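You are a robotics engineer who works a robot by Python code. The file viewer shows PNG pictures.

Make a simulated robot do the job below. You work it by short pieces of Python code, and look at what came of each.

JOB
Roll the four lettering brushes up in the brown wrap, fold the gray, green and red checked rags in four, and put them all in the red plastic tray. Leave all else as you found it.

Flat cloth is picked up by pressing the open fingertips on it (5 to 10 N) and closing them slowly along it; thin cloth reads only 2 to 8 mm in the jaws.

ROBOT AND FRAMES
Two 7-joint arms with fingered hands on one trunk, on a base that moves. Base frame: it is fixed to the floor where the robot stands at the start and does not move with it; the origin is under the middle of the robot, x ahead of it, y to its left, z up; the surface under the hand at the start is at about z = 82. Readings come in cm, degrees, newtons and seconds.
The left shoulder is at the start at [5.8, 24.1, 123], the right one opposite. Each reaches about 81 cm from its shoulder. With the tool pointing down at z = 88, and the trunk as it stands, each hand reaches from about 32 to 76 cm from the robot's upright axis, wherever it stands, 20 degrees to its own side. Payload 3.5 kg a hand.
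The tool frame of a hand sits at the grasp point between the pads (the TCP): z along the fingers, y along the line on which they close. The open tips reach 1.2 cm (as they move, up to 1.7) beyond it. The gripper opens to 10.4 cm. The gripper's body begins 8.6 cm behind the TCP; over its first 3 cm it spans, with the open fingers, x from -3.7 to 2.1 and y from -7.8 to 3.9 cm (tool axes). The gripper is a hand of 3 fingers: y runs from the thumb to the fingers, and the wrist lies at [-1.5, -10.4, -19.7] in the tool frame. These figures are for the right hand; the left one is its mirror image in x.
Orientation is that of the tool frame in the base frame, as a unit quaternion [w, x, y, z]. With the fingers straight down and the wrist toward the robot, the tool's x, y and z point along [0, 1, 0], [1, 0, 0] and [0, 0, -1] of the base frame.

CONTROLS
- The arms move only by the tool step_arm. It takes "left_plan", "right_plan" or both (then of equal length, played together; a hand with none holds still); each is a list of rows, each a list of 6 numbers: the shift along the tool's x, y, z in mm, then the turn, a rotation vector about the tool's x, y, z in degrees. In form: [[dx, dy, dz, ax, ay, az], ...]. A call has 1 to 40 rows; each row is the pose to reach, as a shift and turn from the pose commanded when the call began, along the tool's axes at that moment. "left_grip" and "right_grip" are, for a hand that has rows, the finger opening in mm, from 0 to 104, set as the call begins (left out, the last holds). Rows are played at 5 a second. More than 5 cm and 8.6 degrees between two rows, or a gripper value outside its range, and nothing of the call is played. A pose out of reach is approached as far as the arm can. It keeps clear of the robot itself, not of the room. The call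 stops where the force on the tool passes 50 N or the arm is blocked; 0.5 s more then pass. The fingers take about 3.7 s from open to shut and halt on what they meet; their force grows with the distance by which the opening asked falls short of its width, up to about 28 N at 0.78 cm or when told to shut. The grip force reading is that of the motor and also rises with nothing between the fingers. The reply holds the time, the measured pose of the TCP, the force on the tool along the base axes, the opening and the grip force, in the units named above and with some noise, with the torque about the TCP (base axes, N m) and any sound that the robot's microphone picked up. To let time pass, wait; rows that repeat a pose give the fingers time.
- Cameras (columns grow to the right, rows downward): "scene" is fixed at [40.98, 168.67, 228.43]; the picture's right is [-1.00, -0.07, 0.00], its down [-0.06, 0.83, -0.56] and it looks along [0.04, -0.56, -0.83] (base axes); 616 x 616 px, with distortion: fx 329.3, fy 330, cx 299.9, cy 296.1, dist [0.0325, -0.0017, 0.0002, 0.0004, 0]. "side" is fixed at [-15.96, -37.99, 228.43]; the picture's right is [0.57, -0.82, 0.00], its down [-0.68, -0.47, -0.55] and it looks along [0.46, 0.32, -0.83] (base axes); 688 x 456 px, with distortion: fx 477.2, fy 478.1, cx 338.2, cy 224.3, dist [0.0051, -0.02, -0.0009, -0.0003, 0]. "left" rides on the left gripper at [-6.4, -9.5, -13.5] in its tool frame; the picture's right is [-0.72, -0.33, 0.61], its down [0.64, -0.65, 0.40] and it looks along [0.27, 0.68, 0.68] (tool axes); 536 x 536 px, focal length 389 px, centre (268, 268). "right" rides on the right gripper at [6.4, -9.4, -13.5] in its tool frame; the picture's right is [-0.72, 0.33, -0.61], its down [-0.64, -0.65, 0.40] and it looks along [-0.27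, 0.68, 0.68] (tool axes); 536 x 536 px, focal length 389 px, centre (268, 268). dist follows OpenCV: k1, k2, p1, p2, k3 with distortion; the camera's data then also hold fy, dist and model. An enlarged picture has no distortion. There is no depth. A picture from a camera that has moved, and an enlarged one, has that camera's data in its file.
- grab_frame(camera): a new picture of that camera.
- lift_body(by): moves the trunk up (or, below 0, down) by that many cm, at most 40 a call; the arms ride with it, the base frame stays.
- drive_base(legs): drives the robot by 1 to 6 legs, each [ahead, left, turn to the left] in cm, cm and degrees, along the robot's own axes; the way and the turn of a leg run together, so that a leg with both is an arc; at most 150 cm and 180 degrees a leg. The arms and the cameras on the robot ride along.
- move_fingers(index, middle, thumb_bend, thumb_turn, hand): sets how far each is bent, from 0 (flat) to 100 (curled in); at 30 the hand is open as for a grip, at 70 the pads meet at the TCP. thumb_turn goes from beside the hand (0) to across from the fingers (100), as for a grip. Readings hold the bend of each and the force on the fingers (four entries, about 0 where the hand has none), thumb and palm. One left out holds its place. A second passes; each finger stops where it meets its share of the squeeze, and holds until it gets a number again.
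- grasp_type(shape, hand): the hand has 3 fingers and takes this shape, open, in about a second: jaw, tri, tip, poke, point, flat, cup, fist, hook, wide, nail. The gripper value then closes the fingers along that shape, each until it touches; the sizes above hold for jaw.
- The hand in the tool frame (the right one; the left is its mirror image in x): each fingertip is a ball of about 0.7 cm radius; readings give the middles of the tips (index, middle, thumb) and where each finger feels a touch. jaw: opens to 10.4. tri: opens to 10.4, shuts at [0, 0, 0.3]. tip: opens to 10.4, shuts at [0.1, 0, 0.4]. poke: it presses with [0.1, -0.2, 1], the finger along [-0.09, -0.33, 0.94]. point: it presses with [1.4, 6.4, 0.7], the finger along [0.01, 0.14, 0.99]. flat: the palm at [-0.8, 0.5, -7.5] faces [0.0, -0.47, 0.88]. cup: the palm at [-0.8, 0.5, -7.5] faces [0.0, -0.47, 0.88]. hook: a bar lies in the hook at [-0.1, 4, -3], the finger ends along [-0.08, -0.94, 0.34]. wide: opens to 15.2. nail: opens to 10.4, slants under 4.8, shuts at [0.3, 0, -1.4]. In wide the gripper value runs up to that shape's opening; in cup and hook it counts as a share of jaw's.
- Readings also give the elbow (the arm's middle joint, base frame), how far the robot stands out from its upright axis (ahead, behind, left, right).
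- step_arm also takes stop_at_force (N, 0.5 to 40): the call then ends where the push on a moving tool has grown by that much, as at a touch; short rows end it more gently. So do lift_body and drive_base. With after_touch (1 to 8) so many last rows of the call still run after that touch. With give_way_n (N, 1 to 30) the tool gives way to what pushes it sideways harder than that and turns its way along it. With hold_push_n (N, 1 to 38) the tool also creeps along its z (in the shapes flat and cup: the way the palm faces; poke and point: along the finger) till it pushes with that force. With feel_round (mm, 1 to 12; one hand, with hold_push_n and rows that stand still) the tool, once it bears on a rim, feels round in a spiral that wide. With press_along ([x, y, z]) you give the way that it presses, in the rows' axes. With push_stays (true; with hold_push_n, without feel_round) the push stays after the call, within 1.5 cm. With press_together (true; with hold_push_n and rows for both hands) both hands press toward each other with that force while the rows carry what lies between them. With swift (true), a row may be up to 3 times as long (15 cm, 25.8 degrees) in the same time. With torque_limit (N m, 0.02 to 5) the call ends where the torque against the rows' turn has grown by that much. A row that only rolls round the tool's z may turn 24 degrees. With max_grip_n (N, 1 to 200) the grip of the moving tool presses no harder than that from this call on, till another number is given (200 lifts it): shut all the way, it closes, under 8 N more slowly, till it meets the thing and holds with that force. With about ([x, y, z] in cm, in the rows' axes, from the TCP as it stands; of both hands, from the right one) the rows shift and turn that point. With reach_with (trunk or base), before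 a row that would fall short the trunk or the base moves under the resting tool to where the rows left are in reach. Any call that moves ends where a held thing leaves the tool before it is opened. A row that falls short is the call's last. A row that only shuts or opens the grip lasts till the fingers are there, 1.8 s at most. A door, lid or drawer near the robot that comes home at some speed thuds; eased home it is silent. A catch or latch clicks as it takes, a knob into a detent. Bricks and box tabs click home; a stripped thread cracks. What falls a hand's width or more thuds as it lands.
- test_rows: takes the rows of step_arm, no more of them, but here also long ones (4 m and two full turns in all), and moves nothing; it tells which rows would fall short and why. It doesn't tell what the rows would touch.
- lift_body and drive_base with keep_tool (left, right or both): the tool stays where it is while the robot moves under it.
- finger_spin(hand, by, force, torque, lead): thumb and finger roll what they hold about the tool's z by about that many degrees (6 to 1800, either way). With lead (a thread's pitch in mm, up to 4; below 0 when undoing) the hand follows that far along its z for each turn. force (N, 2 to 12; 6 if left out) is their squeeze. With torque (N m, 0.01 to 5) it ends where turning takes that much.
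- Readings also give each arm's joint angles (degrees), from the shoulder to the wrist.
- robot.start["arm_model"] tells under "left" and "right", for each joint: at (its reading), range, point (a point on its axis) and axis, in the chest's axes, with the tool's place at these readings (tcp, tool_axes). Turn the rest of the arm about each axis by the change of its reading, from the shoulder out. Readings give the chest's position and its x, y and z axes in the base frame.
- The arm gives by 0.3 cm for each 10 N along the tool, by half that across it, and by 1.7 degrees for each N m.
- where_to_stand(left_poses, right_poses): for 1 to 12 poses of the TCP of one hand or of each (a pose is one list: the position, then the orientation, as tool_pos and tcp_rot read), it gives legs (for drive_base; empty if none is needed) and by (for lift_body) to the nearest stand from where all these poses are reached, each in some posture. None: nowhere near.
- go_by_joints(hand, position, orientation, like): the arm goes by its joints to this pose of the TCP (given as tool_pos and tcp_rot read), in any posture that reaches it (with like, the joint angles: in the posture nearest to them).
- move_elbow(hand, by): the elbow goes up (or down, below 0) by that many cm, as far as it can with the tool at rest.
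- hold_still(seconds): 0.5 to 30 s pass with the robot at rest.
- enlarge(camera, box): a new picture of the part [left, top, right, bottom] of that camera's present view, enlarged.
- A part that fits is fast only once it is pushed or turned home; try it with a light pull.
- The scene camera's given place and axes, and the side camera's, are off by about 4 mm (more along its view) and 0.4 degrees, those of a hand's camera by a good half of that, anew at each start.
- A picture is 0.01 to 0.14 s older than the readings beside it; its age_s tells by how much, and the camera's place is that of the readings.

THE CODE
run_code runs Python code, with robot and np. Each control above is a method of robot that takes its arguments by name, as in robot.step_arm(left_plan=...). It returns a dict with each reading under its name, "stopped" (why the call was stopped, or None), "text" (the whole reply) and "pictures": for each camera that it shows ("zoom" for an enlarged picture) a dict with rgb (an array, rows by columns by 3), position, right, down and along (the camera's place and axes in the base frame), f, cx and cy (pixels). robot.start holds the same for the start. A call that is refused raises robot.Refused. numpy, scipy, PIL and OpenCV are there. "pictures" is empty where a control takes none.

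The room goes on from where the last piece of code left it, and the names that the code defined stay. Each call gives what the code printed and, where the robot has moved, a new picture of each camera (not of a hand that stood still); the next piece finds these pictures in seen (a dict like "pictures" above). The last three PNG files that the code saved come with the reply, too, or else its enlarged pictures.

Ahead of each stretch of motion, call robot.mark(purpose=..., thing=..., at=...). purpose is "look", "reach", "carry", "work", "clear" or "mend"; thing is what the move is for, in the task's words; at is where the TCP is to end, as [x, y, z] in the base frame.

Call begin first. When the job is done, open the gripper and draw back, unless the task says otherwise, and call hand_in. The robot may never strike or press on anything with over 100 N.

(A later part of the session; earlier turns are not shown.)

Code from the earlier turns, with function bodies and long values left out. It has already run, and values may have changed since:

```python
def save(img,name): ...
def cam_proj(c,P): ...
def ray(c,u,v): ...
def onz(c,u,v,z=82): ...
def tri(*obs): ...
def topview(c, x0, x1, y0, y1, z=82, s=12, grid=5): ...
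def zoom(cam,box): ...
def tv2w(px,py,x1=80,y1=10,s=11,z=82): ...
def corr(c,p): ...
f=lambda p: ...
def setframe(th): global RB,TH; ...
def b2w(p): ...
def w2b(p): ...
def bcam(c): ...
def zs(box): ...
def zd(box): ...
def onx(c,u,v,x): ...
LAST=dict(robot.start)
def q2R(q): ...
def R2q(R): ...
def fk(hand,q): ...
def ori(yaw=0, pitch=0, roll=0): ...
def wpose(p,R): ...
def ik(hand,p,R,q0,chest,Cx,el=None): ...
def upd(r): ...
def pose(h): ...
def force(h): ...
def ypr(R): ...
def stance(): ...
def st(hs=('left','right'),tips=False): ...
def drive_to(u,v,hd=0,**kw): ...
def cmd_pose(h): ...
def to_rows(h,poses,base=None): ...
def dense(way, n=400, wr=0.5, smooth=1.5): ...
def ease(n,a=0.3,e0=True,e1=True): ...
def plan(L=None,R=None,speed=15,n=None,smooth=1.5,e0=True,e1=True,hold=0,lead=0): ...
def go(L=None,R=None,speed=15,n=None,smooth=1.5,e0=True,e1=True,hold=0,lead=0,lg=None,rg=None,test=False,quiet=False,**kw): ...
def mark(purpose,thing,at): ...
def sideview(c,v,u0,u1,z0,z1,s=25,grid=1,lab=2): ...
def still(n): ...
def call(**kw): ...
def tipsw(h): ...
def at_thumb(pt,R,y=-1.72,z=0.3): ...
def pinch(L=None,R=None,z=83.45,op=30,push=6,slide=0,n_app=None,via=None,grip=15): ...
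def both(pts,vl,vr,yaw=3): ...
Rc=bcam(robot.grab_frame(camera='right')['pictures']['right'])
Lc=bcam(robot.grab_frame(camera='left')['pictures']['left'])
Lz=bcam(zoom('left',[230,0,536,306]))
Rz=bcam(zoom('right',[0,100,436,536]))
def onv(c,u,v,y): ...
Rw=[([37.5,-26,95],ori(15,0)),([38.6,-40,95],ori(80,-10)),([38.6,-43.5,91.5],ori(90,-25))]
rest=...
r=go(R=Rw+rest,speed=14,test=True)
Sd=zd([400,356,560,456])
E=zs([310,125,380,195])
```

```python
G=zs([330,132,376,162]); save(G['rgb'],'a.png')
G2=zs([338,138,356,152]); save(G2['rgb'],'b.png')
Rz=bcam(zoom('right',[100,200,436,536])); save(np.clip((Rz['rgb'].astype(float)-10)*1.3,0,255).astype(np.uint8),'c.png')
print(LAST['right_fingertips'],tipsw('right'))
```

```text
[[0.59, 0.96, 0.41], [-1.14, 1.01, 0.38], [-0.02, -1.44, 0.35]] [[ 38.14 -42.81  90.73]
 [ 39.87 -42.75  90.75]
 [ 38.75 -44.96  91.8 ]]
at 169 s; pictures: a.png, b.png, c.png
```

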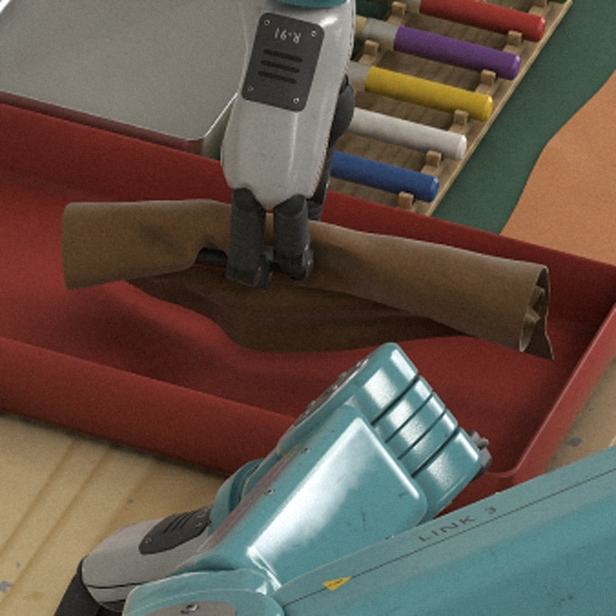

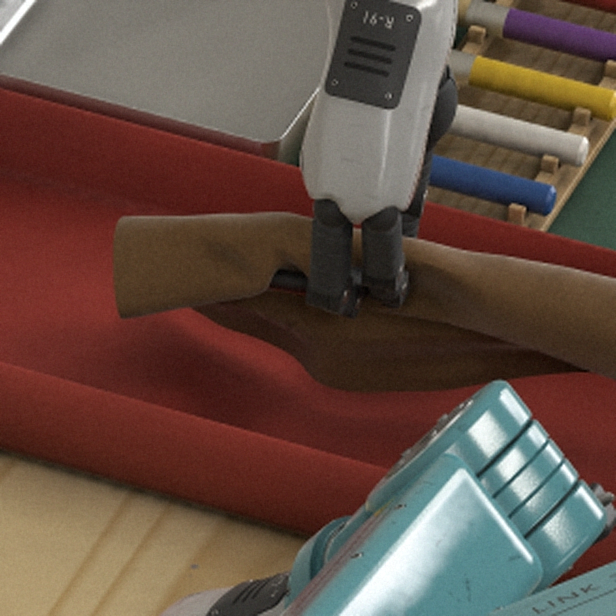

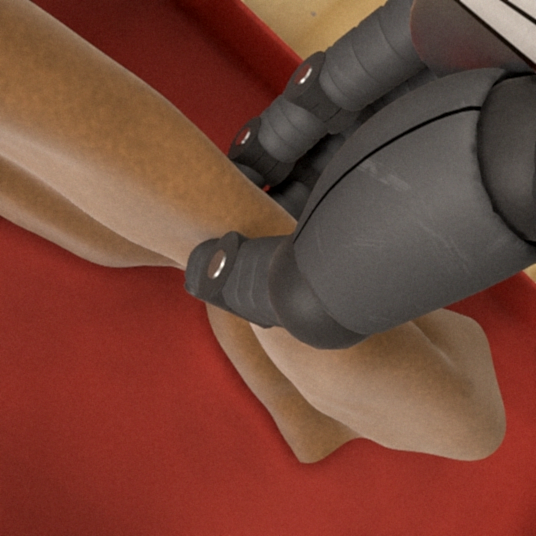

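```python
for vv in (-44,-46,-48): print(vv,'mid',onv(G,265,352,vv),'near corner',onv(G,553,358,vv),'top near',onv(G,540,266,vv),'top far',onv(G,70,203,vv))
for x in (49,51,52): print(x,'far corner',onx(Rz,305,463,x),'far end',onx(Rz,480,458,x))
```

```text
-44 mid [ 39.57 -44.    84.31] near corner [ 23.82 -44.    88.29] top near [ 25.41 -44.    93.1 ] top far [ 51.55 -44.    89.83]
-46 mid [ 40.16 -46.    82.98] near corner [ 24.26 -46.    86.99] top near [ 25.87 -46.    91.85] top far [ 52.25 -46.    88.55]
-48 mid [ 40.74 -48.    81.65] near corner [ 24.7 -48.   85.7] top near [ 26.32 -48.    90.59] top far [ 52.95 -48.    87.27]
49 far corner [ 49.   -48.04  85.02] far end [ 49.   -44.59  92.39]
51 far corner [ 51.   -48.23  82.29] far end [ 51.   -44.37  90.54]
52 far corner [ 52.   -48.33  80.92] far end [ 52.   -44.26  89.62]
at 169 s; pictures: none, as the robot has not moved
```

```python
rest=[([38.7,-44.8,89.3],ori(90,-28)),([38.7,-48,87.1],ori(90,-32)),([38.7,-51.3,85.3],ori(90,-36)),([38.7,-53.0,84.4],ori(90,-38))]
go(R=rest,speed=7,stop_at_force=5); print(tipsw('right'))
G=zs([330,130,376,164]); save(G['rgb'],'a.png')
```

```text
t 175.9 stopped None
  right [ 38.66 -52.9   84.45] ypr [ 90.1 -37.8  -0. ] F [3.42 0.59 4.2 ] w 0.77 g 0.3 ff [1.1, 0.0, 0.0, 0.1, 0.4, 0.0] q [94.5, 49.0, -116.8, 88.5, 88.4, -62.1, -50.4] el [ 19. -62. 120.]
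[[ 38.03 -52.54  83.58]
 [ 39.73 -52.35  83.54]
 [ 38.68 -54.26  85.05]]
at 176 s; pictures: scene, right, side, a.png
```

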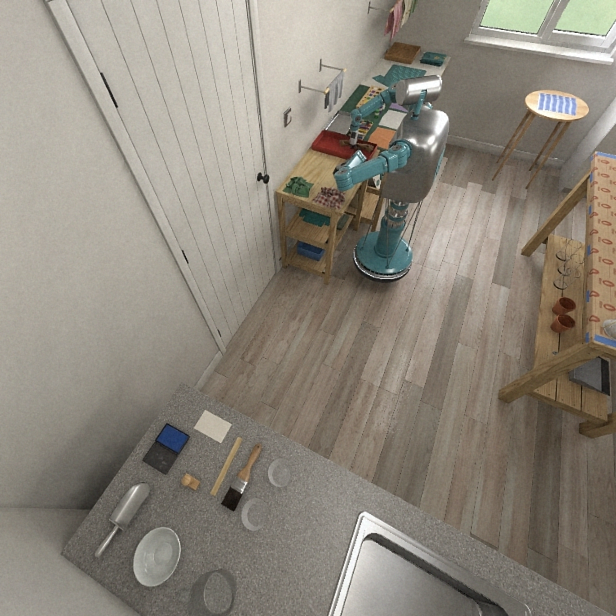

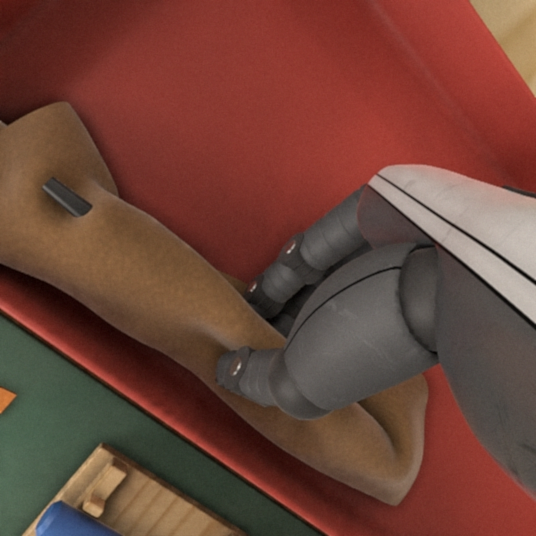

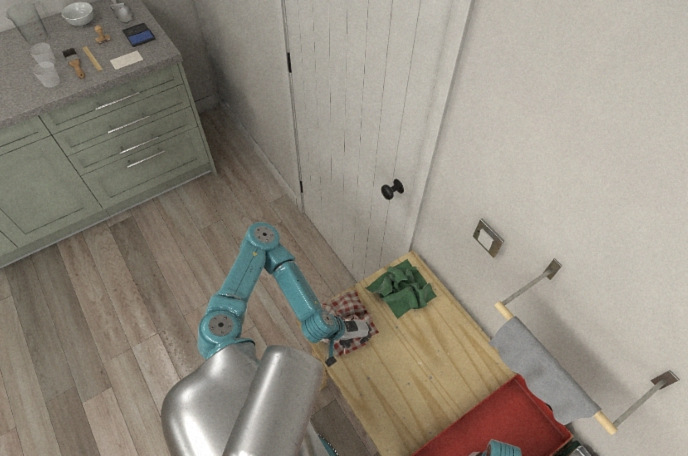

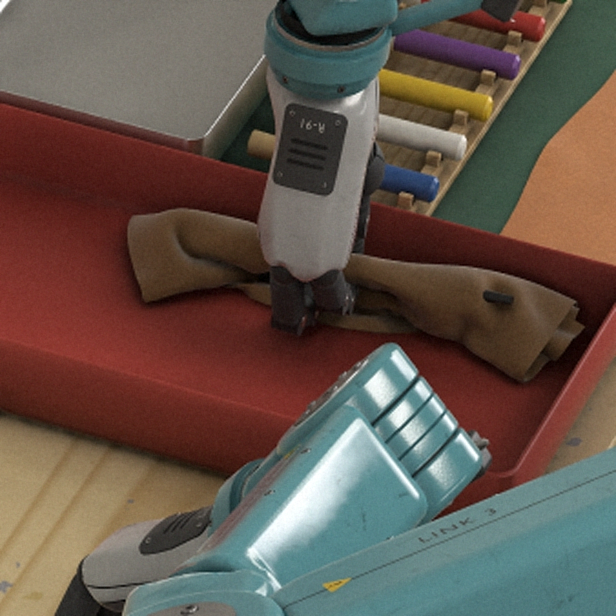

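```python
mark('clear','brown wrap with the brushes',[38.6,-47,95])
p,R=pose('right')
go(R=[(p+[0,0.6,0.9],ori(90,-34))],n=6,rg=32)
go(R=[(p+[0,1.4,3.0],ori(90,-28)),([38.6,-48,95],ori(85,-15))],speed=10)
G=zs([330,132,376,166]); save(G['rgb'],'a.png')
Rz=bcam(zoom('right',[0,136,400,536])); save(np.clip((Rz['rgb'].astype(float)-10)*1.3,0,255).astype(np.uint8),'b.png')
```

```text
t 177.4 stopped None
  right [ 38.71 -52.41  85.32] ypr [ 90.3 -34.2   0.4] F [2.79 0.02 0.8 ] w 3.14 g 0.1 ff [0.0, 0.1, 0.0, 0.0, 0.0, 0.0] q [94.7, 50.6, -114.8, 88.7, 91.9, -62.2, -53.5] el [ 19. -63. 120.]
t 179.4 stopped None
  right [ 38.52 -47.92  95.  ] ypr [ 84.9 -15.4  -0.2] F [ 1.5  -0.27  0.4 ] w 3.1 g 0.1 ff [0.0, 0.0, 0.1, 0.0, 0.0, 0.1] q [100.9, 59.6, -105.1, 95.1, 109.2, -65.2, -56.4] el [ 15. -66. 122.]
at 179 s; pictures: scene, right, side, a.png, b.png
```

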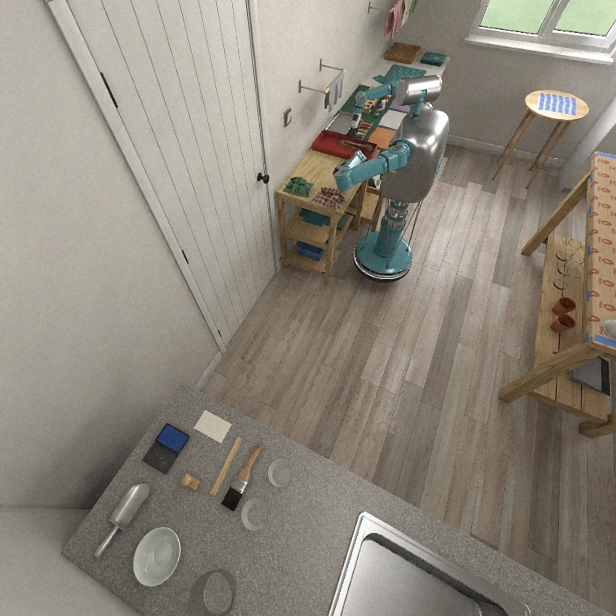

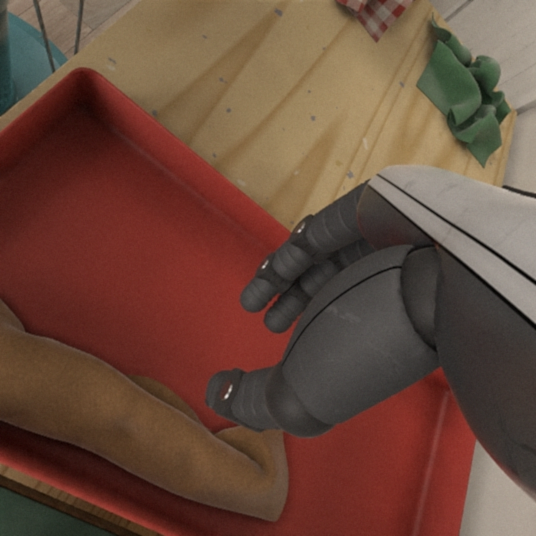

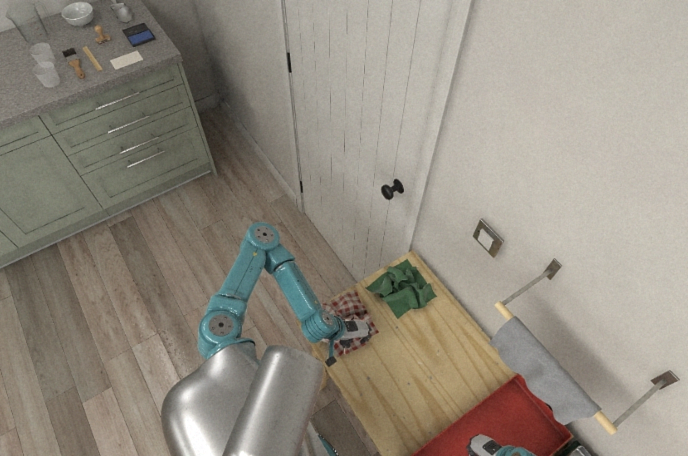

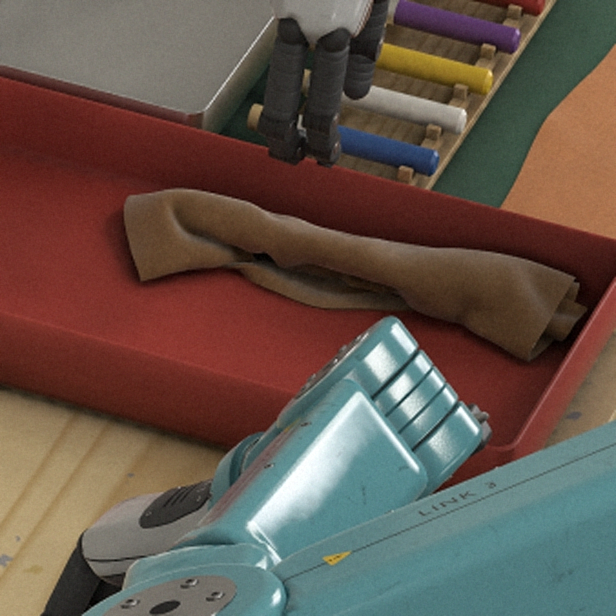

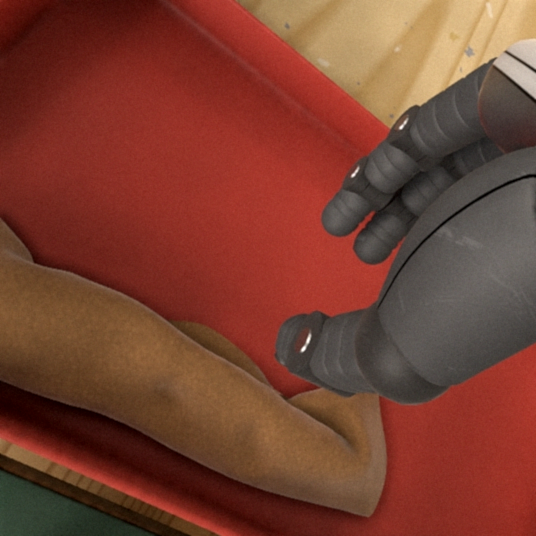

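```python
G1=zs([336,142,358,160]); save(np.clip(G1['rgb'].astype(float)*1.8,0,255).astype(np.uint8),'a.png')
G2=zs([356,144,376,164]); save(np.clip(G2['rgb'].astype(float)*1.8,0,255).astype(np.uint8),'b.png')
a=topview(G,20,60,-62,-34,z=83,s=18,grid=2); b=topview(Rz,20,60,-62,-34,z=83,s=18,grid=2); save(np.hstack([a,b]),'c.png')
```

```text
at 179 s; pictures: a.png, b.png, c.png
```

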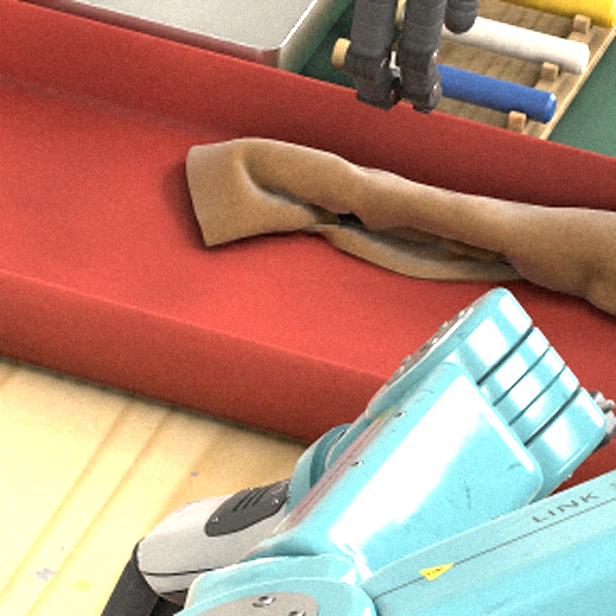

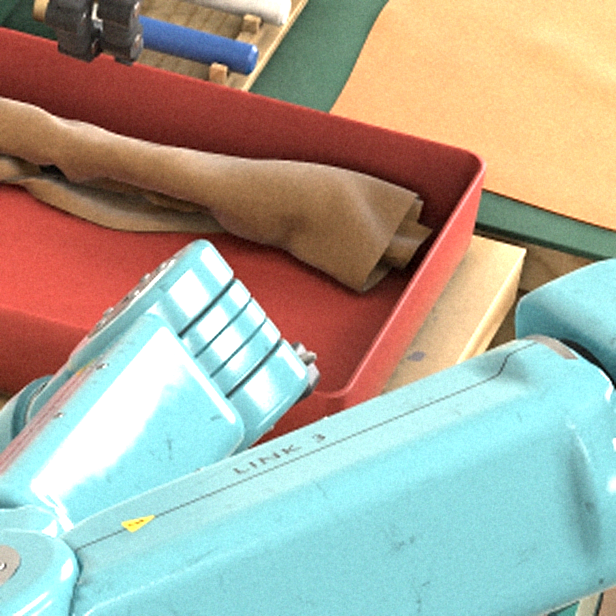

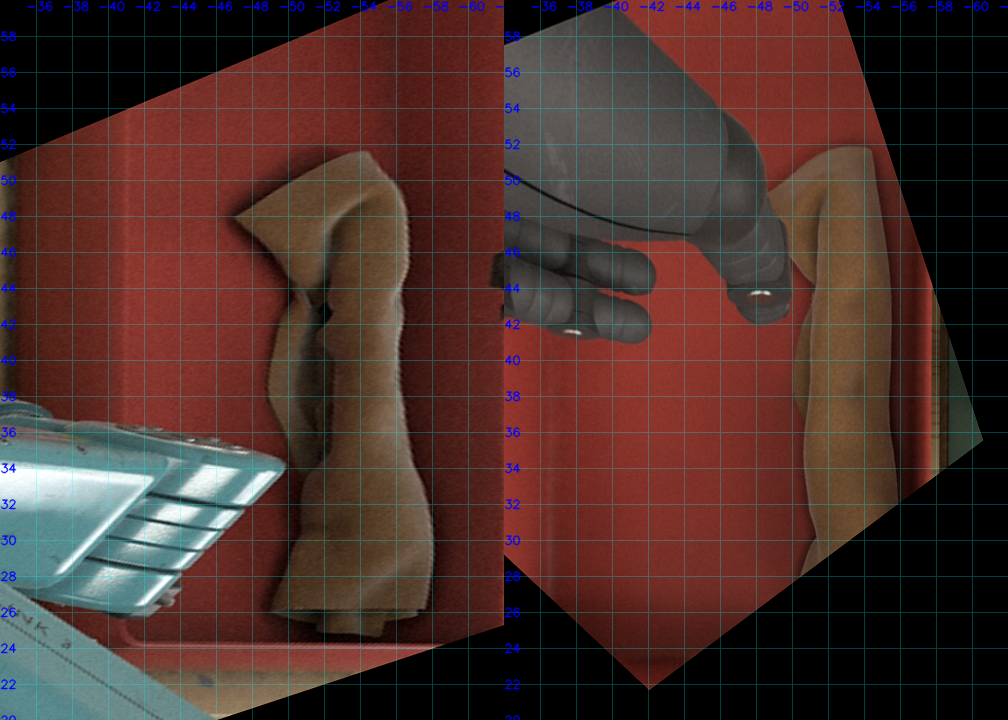

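```python
mark('reach','gray rag',[49.5,-40,132.5])
drive_to(-7.7,-28,0)
st()
RG=ori(0,50); ax=RG[:,2]
pL=np.array([53.7,-30.6,129.1])-5.5*ax; pR=np.array([53.5,-49.8,129.1])-5.5*ax
Lw=[([37,-19,104],ori(-8,10)),([42,-28,128],ori(-3,42)),(pL,RG)]
Rw=[([39,-56,103],ori(45,5)),([42,-51,128],ori(5,42)),(pR,RG)]
r=go(L=Lw,R=Rw,speed=22,smooth=4,test=True)
if 'every row' in r['text']:
    go(L=Lw,R=Rw,speed=22,smooth=4,lg=36,rg=36)
    Lc=bcam(robot.grab_frame(camera='left')['pictures']['left']); Rc=bcam(robot.grab_frame(camera='right')['pictures']['right'])
    E=zs([300,55,375,130]); save(E['rgb'],'c.png')
```

```text
leg [  0.1 -11.2   0.8] stance [ -7.54 -28.13   0.  ] None
t 180.9 stopped None
  left [ 30.87 -13.69  91.01] ypr [-9.5 -0.1 -0.1] F [-0.04  0.09  0.3 ] w 3.1 g 0.0 ff [0.0, 0.1, 0.1, 0.0, 0.1, 0.0] q [80.4, 49.7, -100.8, 138.8, 28.2, -79.7, 88.0] el [ 19.  17. 115.]
  right [ 38.95 -58.58  94.95] ypr [ 85.7 -15.3  -0.1] F [ 0.93 -0.17  0.4 ] w 3.1 g 0.0 ff [0.0, 0.0, 0.0, 0.1, 0.0, 0.1] q [100.8, 59.7, -105.1, 95.0, 109.3, -65.3, -56.6] el [ 16. -77. 122.]
18 rows: every row is in reach
left fingertips at the last pose, as now bent (base frame): [[36.3, -47.7, 134.1], [36.9, -46.1, 134.1], [33.6, -46.0, 130.7]]
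right fingertips at the last pose, as now bent (base frame): [[29.5, -64.4, 134.2], [28.9, -66.0, 134.2], [26.4, -63.9, 130.6]]
Traceback (most recent call last):
  File "code64", line 11, in <module>
    go(L=Lw,R=Rw,speed=22,smooth=4,lg=36,rg=36)
    ~~^^^^^^^^^^^^^^^^^^^^^^^^^^^^^^^^^^^^^^^^^
  File "code11", line 46, in go
    r=upd(robot.step_arm(**pl,**kw))
          ~~~~~~~~~~~~~~^^^^^^^^^^^
Refused: row 10 steps farther than a row can; nothing moved
at 181 s; pictures: scene, right, left, side
```

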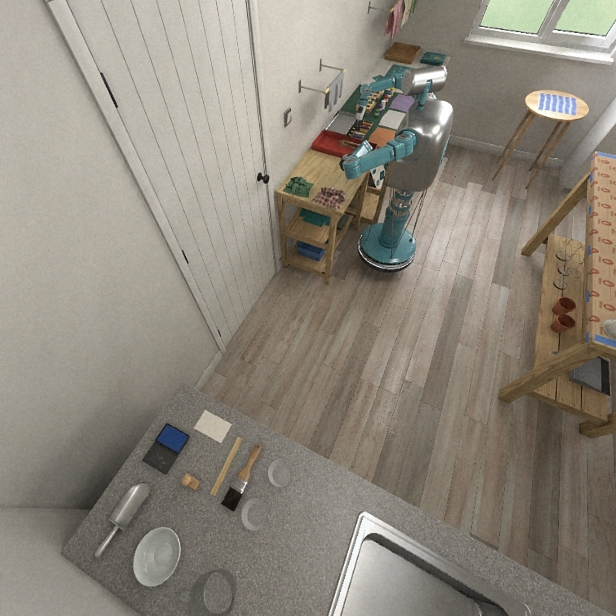

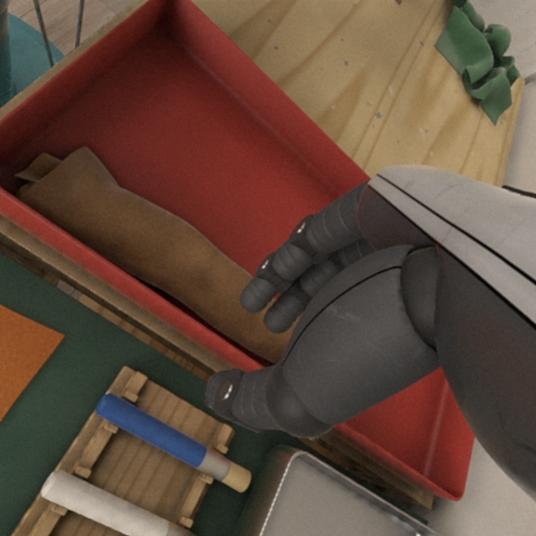

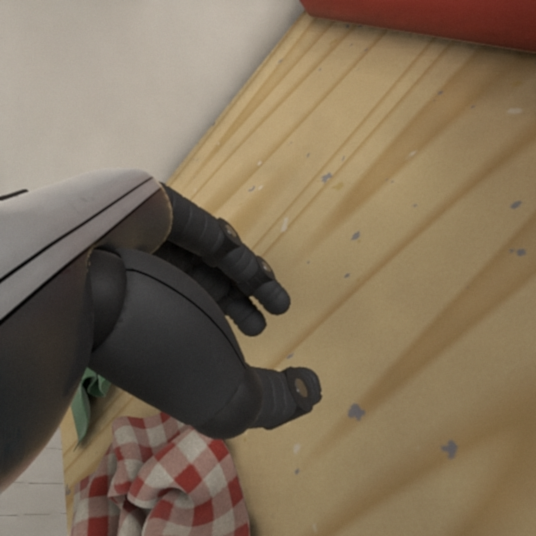

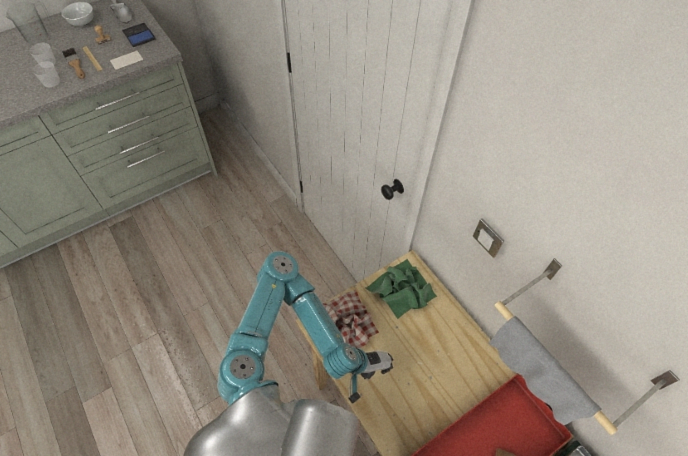

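```python
Lf=bcam(seen['left']); print('spot check (22.3,-22.2 / 29.5,-12):',onz(Lf,355,411,82.05),onz(Lf,326,178,82.05))
go(L=Lw,R=Rw,speed=19,smooth=4,lg=36,rg=36)
Lc=bcam(robot.grab_frame(camera='left')['pictures']['left']); Rc=bcam(robot.grab_frame(camera='right')['pictures']['right'])
E=zs([300,55,375,130]); save(E['rgb'],'c.png')
Sd=zd([470,280,640,450]); save(Sd['rgb'],'b.png')
```

```text
spot check (22.3,-22.2 / 29.5,-12): [ 30.35 -11.93  82.05] [ 46.41 -22.31  82.05]
t 185.4 stopped None
  left [ 49.49 -30.57 132.6 ] ypr [ 0.1 50.   0.1] F [-1.21  0.06  2.4 ] w 3.46 g 0.0 ff [0.1, 0.0, 0.0, 0.0, 0.0, 0.0] q [118.9, 10.4, -84.0, 100.6, 26.2, -92.8, 84.8] el [ 26.  -1. 133.]
  right [ 49.28 -49.78 132.67] ypr [-0.1 49.9  0.1] F [-0.05  0.41  2.1 ] w 3.46 g 0.0 ff [0.1, 0.1, 0.0, 0.0, 0.1, 0.0] q [123.3, 56.3, -88.3, 122.6, 33.4, -70.4, 76.5] el [ 16. -76. 130.]
at 185 s; pictures: scene, right, left, side, c.png, b.png
```

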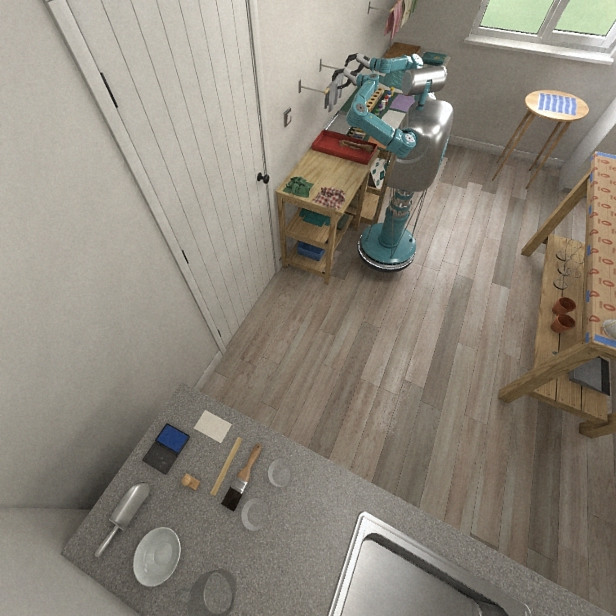

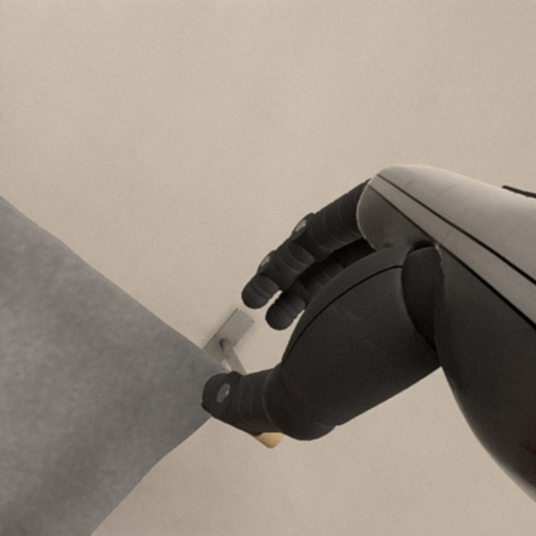

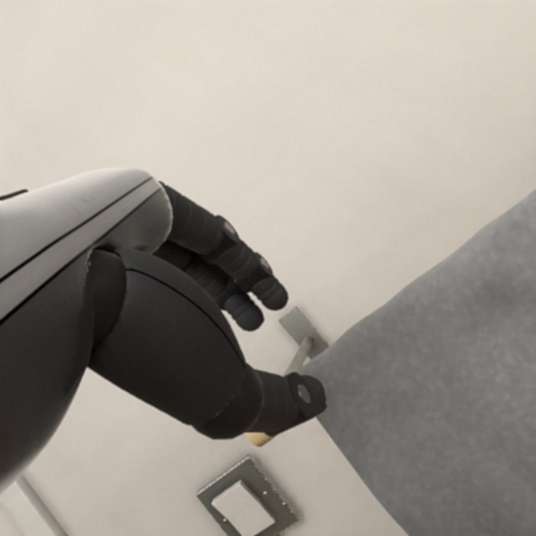

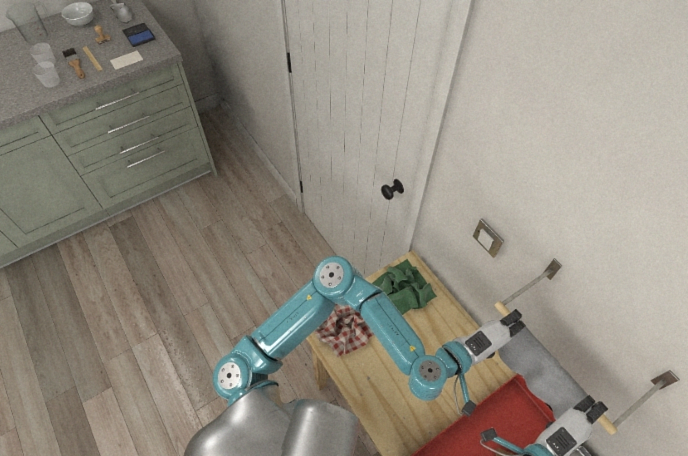

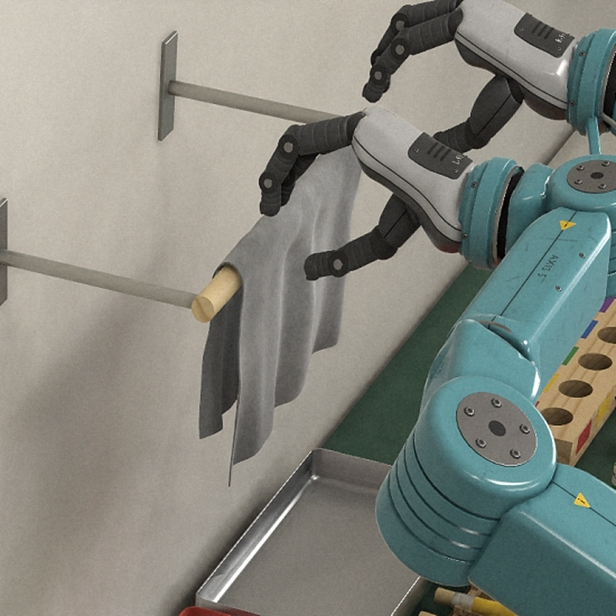

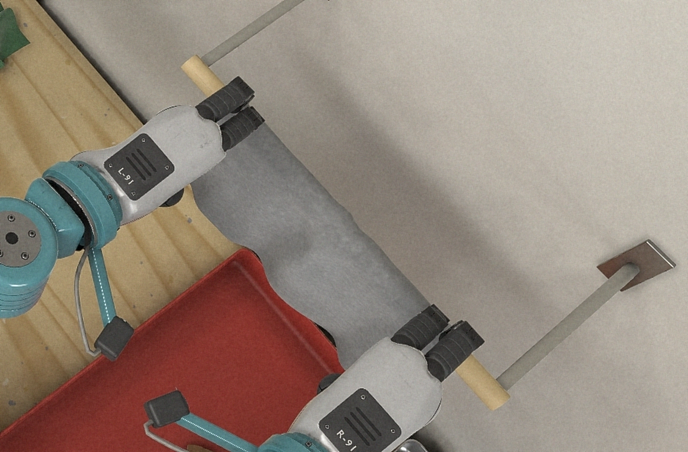

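```python
print('left end',tri((E,202,308),(Sd,189,65)),'right end on z=129.1',onz(Sd,499,402,129.1))
print('tips',tipsw('left'),tipsw('right'))
for h in('left','right'): print(h,'scene',cam_proj(E,tipsw(h)).round(0).tolist(),'side',cam_proj(Sd,tipsw(h)).round(0).tolist())
for c,pts in((Lc,[(330,346),(400,290),(480,232)]),(Rc,[(200,347),(130,296),(30,218)])):
    print([onx(c,a,b,54.0) for a,b in pts])
print('L edge',onx(Lc,325,430,52.7),onx(Lc,400,525,52.7),'R edge',onx(Rc,205,423,52.4),onx(Rc,100,525,52.4))
print('rail ends low',onx(Lc,260,446,53.5),onx(Rc,272,447,53.2))
P=np.array([[53.9,v,129.1] for v in (-23.8,-28,-40)]+[[53.6,-56.1,129.1]])
print(cam_proj(Lc,P).round(0),cam_proj(Rc,P).round(0),cam_proj(E,P).round(0),cam_proj(Sd,P).round(0))
```

```text
left end (array([ 53.81, -24.12, 128.86]), [0.19, 0.19]) right end on z=129.1 [ 53.43 -56.31 129.1 ]
tips [[ 51.42 -31.15 134.25]
 [ 51.44 -29.5  134.26]
 [ 48.03 -30.53 130.41]] [[ 51.14 -49.2  134.35]
 [ 51.21 -50.8  134.29]
 [ 47.85 -49.79 130.42]]
left scene [[277.0, 194.0], [268.0, 204.0], [313.0, 265.0]] side [[251.0, 119.0], [236.0, 103.0], [200.0, 153.0]]
right scene [[371.0, 90.0], [378.0, 82.0], [409.0, 153.0]] side [[432.0, 319.0], [450.0, 338.0], [385.0, 365.0]]
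[array([ 54.  , -30.89, 130.57]), array([ 54.  , -35.71, 130.65]), array([ 54.  , -40.37, 130.51])]
[array([ 54.  , -49.2 , 130.21]), array([ 54.  , -44.56, 130.12]), array([ 54.  , -38.65, 130.19])]
L edge [ 52.7  -28.05 127.48] [ 52.7  -27.89 121.4 ] R edge [ 52.4  -51.62 127.57] [ 52.4  -50.77 120.57]
rail ends low [ 53.5  -23.87 128.57] [ 53.2  -56.1  128.34]
[[255. 436.]
 [308. 397.]
 [494. 259.]
 [887. -29.]] [[-347.  -31.]
 [-226.   58.]
 [  38.  254.]
 [ 278.  433.]] [[201. 308.]
 [224. 282.]
 [286. 211.]
 [367. 123.]] [[189.  59.]
 [225.  97.]
 [334. 215.]
 [498. 398.]]
at 185 s; pictures: none, as the robot has not moved
```

```python
aL=np.array([53.95,-30.4,129.15]); aR=np.array([53.75,-49.4,129.05])
mark('reach','gray rag',(aL+aR)/2)
r=go(L=[(aL-0.55*ax,RG)],R=[(aR-0.55*ax,RG)],n=7,stop_at_force=5)
call(left_plan=still(5),right_plan=still(5),left_grip=0,right_grip=0,max_grip_n=4)
Lc=bcam(zoom('left',[160,200,460,500])); save(Lc['rgb'],'a.png')
Rc=bcam(zoom('right',[76,200,376,500])); save(Rc['rgb'],'b.png')
E=zs([315,65,360,110]); save(E['rgb'],'c.png')
```

```text
t 188.1 stopped None
  left [ 53.5  -30.42 129.52] ypr [ 0.1 50.  -0. ] F [-1.23 -0.16  3.3 ] w 3.46 g 0.1 ff [0.0, 0.1, 0.0, 0.0, 0.0, 0.1] q [114.2, 10.2, -86.8, 95.2, 21.1, -86.5, 85.3] el [ 27.  -1. 131.]
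  right [ 53.27 -49.36 129.44] ypr [ 0.1 49.9  0.1] F [-0.57  0.63  2.8 ] w 3.46 g 0.0 ff [0.0, 0.0, 0.0, 0.0, 0.0, 0.0] q [117.0, 53.2, -89.9, 116.9, 25.9, -66.0, 78.8] el [ 18. -75. 129.]
t 190.5 stopped None
  left [ 53.46 -30.36 129.66] ypr [ 0.1 50.2  0. ] F [-1.93 -0.55  5.2 ] w 1.02 g 3.9 ff [0.2, 0.0, 0.0, 0.0, 0.1, 0.0] q [114.3, 10.3, -86.7, 95.2, 21.1, -86.5, 85.2] el [ 27.  -1. 131.]
    tips [[-0.56, 1.44, 0.46], [1.12, 1.5, 0.48], [-0.05, -1.78, 0.37]] bend [63.0, 64.0, 64.0, 100.0]
  right [ 53.22 -49.33 129.62] ypr [-0.  50.1  0.1] F [-0.44  1.12  5.5 ] w 0.93 g 4.1 ff [0.4, 0.1, 0.0, 0.0, 0.7, 0.1] q [117.0, 53.2, -89.8, 116.9, 25.8, -66.0, 78.8] el [ 18. -75. 129.]
    tips [[0.58, 1.37, 0.48], [-1.07, 1.49, 0.44], [-0.02, -1.6, 0.38]] bend [63.0, 64.0, 66.0, 100.0]
at 191 s; pictures: scene, right, left, side, a.png, b.png, c.png
```

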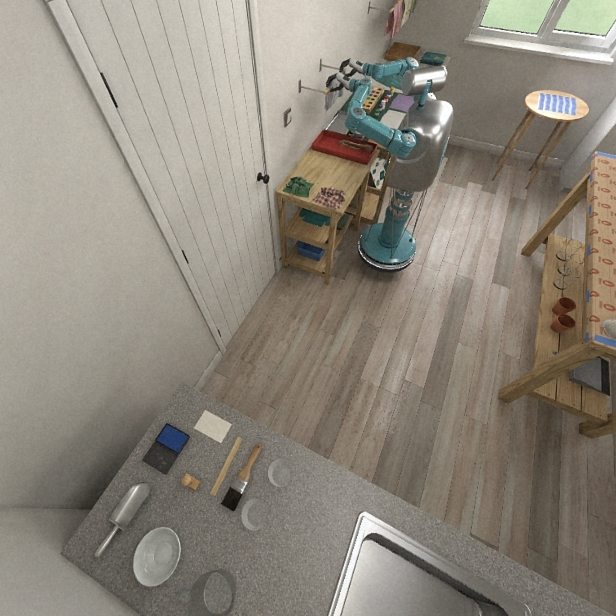

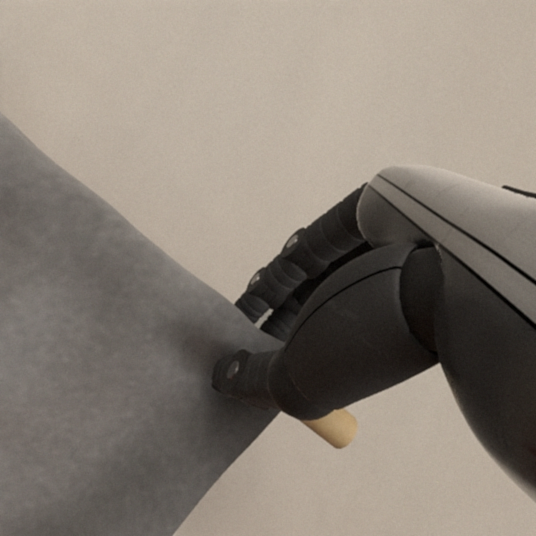

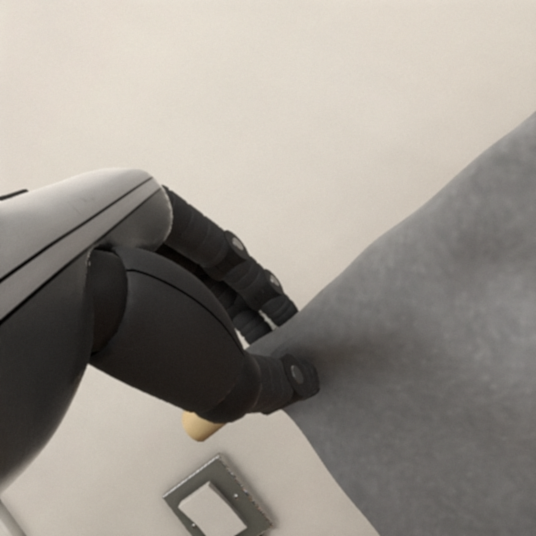

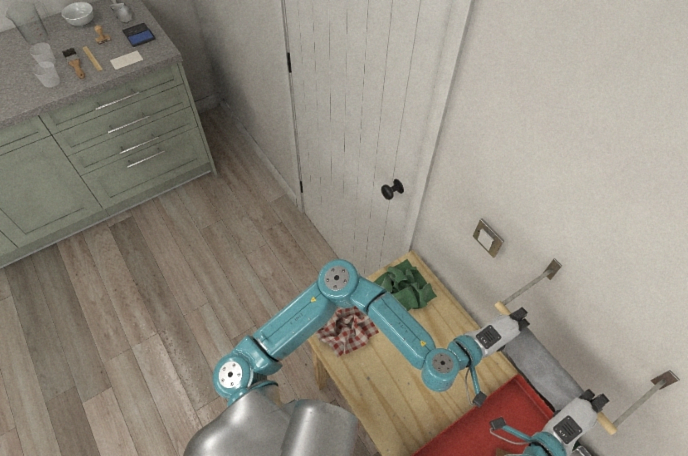

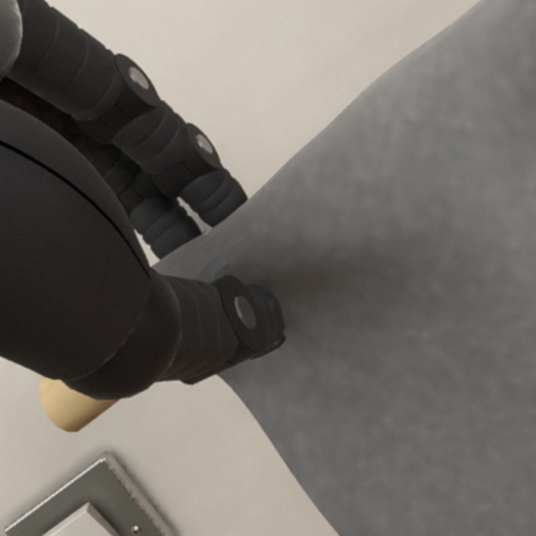

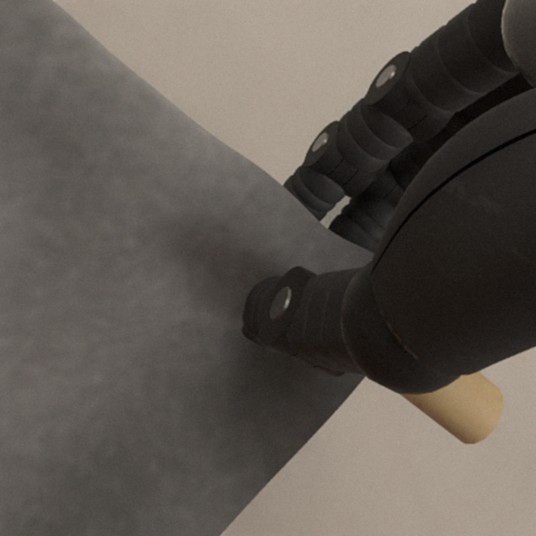

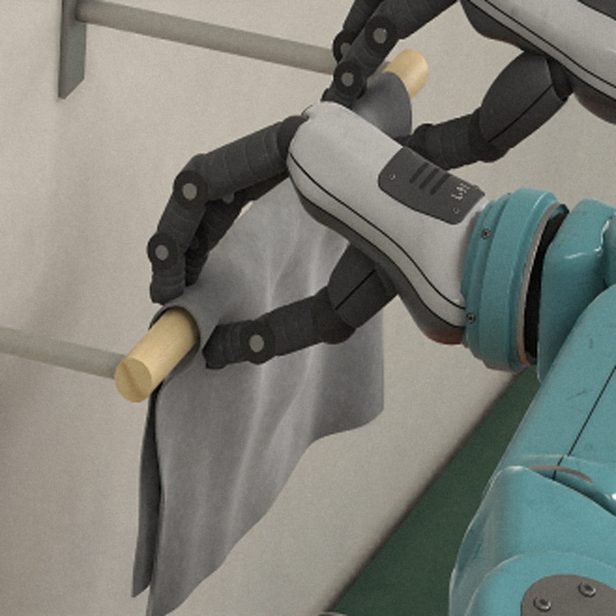

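```python
mark('work','gray rag',(aL+aR)/2-3*ax)
pl,_=pose('left');pr,_=pose('right')
r=go(L=[(pl-2.2*ax,RG)],R=[(pr-2.2*ax,RG)],n=12,e0=False,e1=False,lg=0,rg=0,max_grip_n=5); st(tips=True)
Lc=bcam(zoom('left',[160,200,460,500])); save(Lc['rgb'],'a.png')
Rc=bcam(zoom('right',[76,200,376,500])); save(Rc['rgb'],'b.png')
E=zs([315,65,360,110]); save(E['rgb'],'c.png')
```

```text
t 193.6 stopped None
  left [ 51.88 -30.38 130.95] ypr [ 0.1 50.2  0. ] F [-0.74  0.25  2.3 ] w 0.99 g 5.1 ff [0.1, 0.1, 0.1, 0.0, 0.0, 0.1] q [116.1, 10.6, -85.7, 97.7, 23.2, -89.0, 85.0] el [ 27.  -1. 132.]
  right [ 51.66 -49.36 130.87] ypr [-0. 50.  0.] F [-0.37  0.39  2.2 ] w 0.77 g 4.6 ff [0.0, 0.0, 0.1, 0.0, 0.0, 0.0] q [118.6, 54.2, -88.4, 119.3, 28.6, -68.3, 77.6] el [ 17. -75. 129.]
t 193.6 stopped None
  left [ 51.88 -30.38 130.95] ypr [ 0.1 50.2  0. ] F [-0.74  0.25  2.3 ] w 0.99 g 5.1 ff [0.1, 0.1, 0.1, 0.0, 0.0, 0.1] q [116.1, 10.6, -85.7, 97.7, 23.2, -89.0, 85.0] el [ 27.  -1. 132.]
    tips [[-0.66, 0.75, 0.35], [1.11, 0.87, 0.28], [-0.07, -0.84, -0.03]] bend [71.0, 69.0, 66.0, 100.0]
  right [ 51.66 -49.36 130.87] ypr [-0. 50.  0.] F [-0.37  0.39  2.2 ] w 0.77 g 4.6 ff [0.0, 0.0, 0.1, 0.0, 0.0, 0.0] q [118.6, 54.2, -88.4, 119.3, 28.6, -68.3, 77.6] el [ 17. -75. 129.]
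    tips [[0.62, 0.74, 0.34], [-1.08, 0.89, 0.23], [-0.02, -0.9, 0.17]] bend [70.0, 69.0, 67.0, 100.0]
at 194 s; pictures: scene, right, left, side, a.png, b.png, c.png
```

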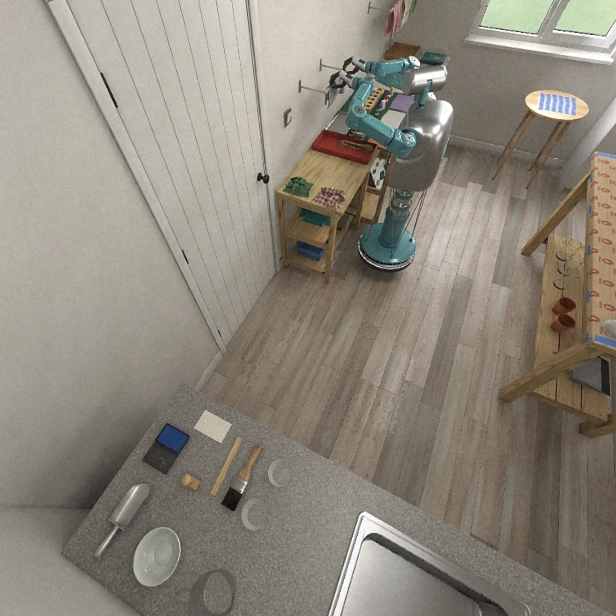

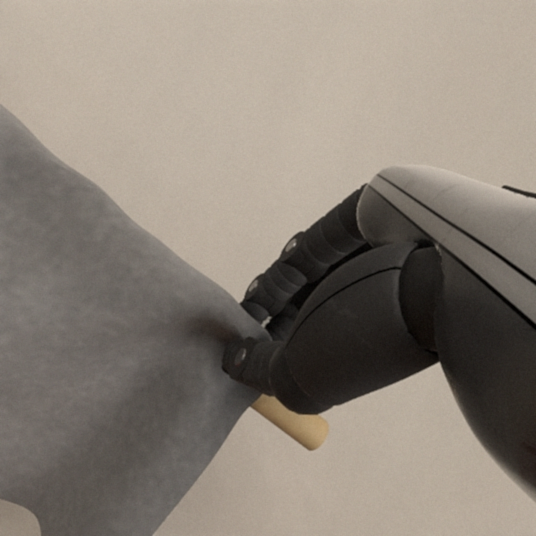

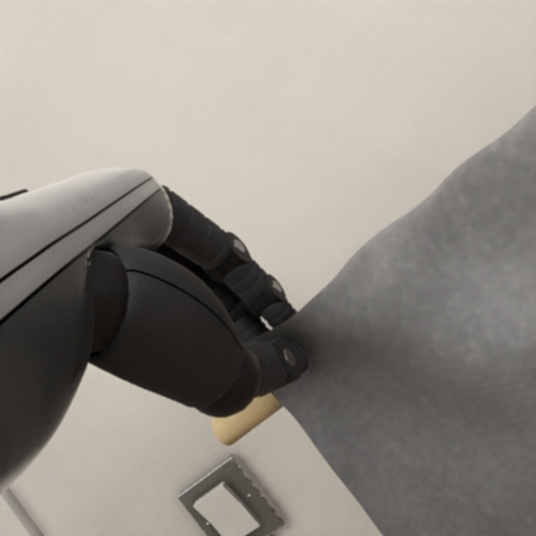

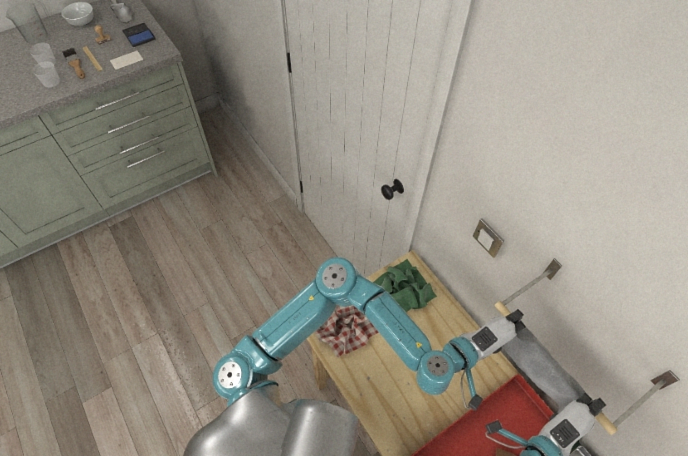

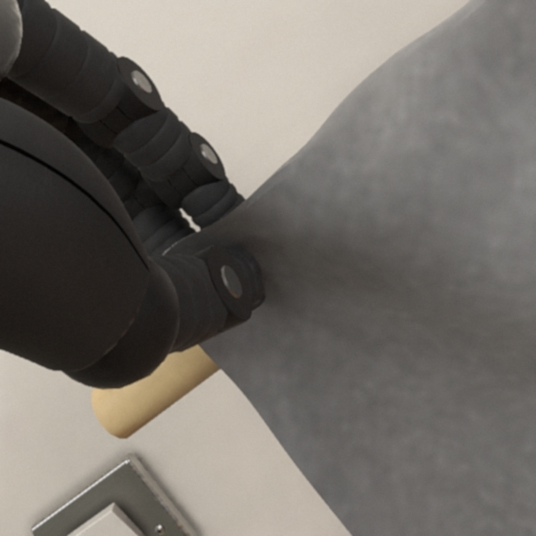

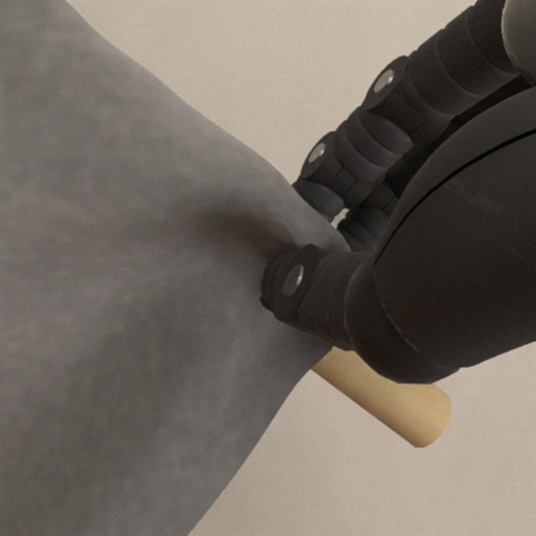

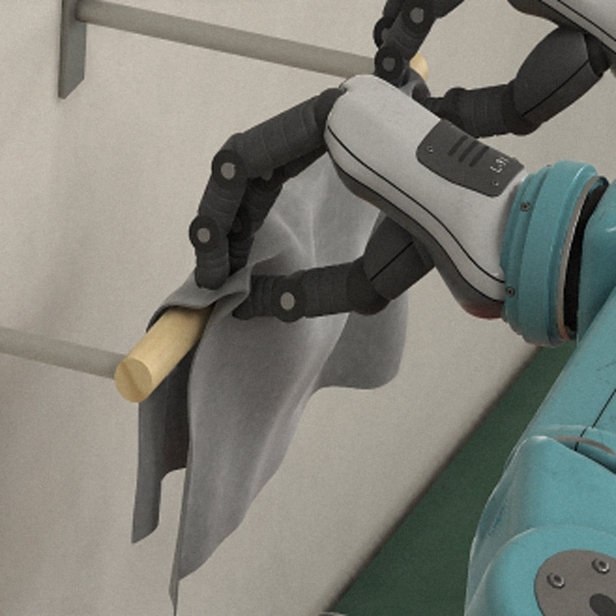

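```python
def pair(pts,sep,yaw=0):
    L=[];R=[]
    for u,v,z,p in pts:
        L.append(([u,v+sep/2,z],ori(-yaw,p))); R.append(([u,v-sep/2,z],ori(yaw,p)))
    return L,R
sep=pose('left')[0][1]-pose('right')[0][1]; print(sep)
L1,R1=pair([(47.5,-39.9,136.5,46),(39.5,-39.9,138,42)],sep)
L2,R2=pair([(41,-32,122,25),(44,-19.5,105,5),(44,-19.5,100,0)],sep)
r=go(L=L1+L2,R=R1+R2,speed=14,smooth=3,test=True)
mark('carry','gray rag',[44,-19.5,100])
if 'every row' in r['text']: go(L=L1+L2,R=R1+R2,speed=13,smooth=3,lg=0,rg=0,max_grip_n=14,lead=1)
E=zs([305,125,370,190]); save(E['rgb'],'c.png')
Sd=zd([340,300,496,456]); save(Sd['rgb'],'b.png')
```

```text
18.984554640737198
29 rows: every row is in reach
left fingertips at the last pose, as now bent (base frame): [[37.6, -26.2, 99.7], [38.4, -24.7, 99.7], [36.3, -25.2, 99.9]]
right fingertips at the last pose, as now bent (base frame): [[31.3, -42.9, 99.6], [30.7, -44.6, 99.6], [29.5, -42.9, 99.7]]
t 200.8 stopped None
  left [ 43.94 -10.05  99.99] ypr [-0.3 -0.2  0.1] F [ 0.17 -0.15  0.5 ] w 0.35 g 13.5 ff [0.1, 0.0, 0.0, 0.0, 0.1, 0.0] q [97.4, 47.5, -95.5, 116.1, 52.8, -73.5, 75.1] el [ 21.  16. 122.]
  right [ 44.08 -29.13  99.85] ypr [-0.3  0.2  0. ] F [-0.11 -0.26 -0.1 ] w 0.38 g 14.2 ff [0.0, 0.0, 0.1, 0.1, 0.1, 0.1] q [101.2, 15.9, -100.0, 101.0, 55.0, -79.3, 91.5] el [ 28. -58. 124.]
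at 201 s; pictures: scene, right, left, side, c.png, b.png
```

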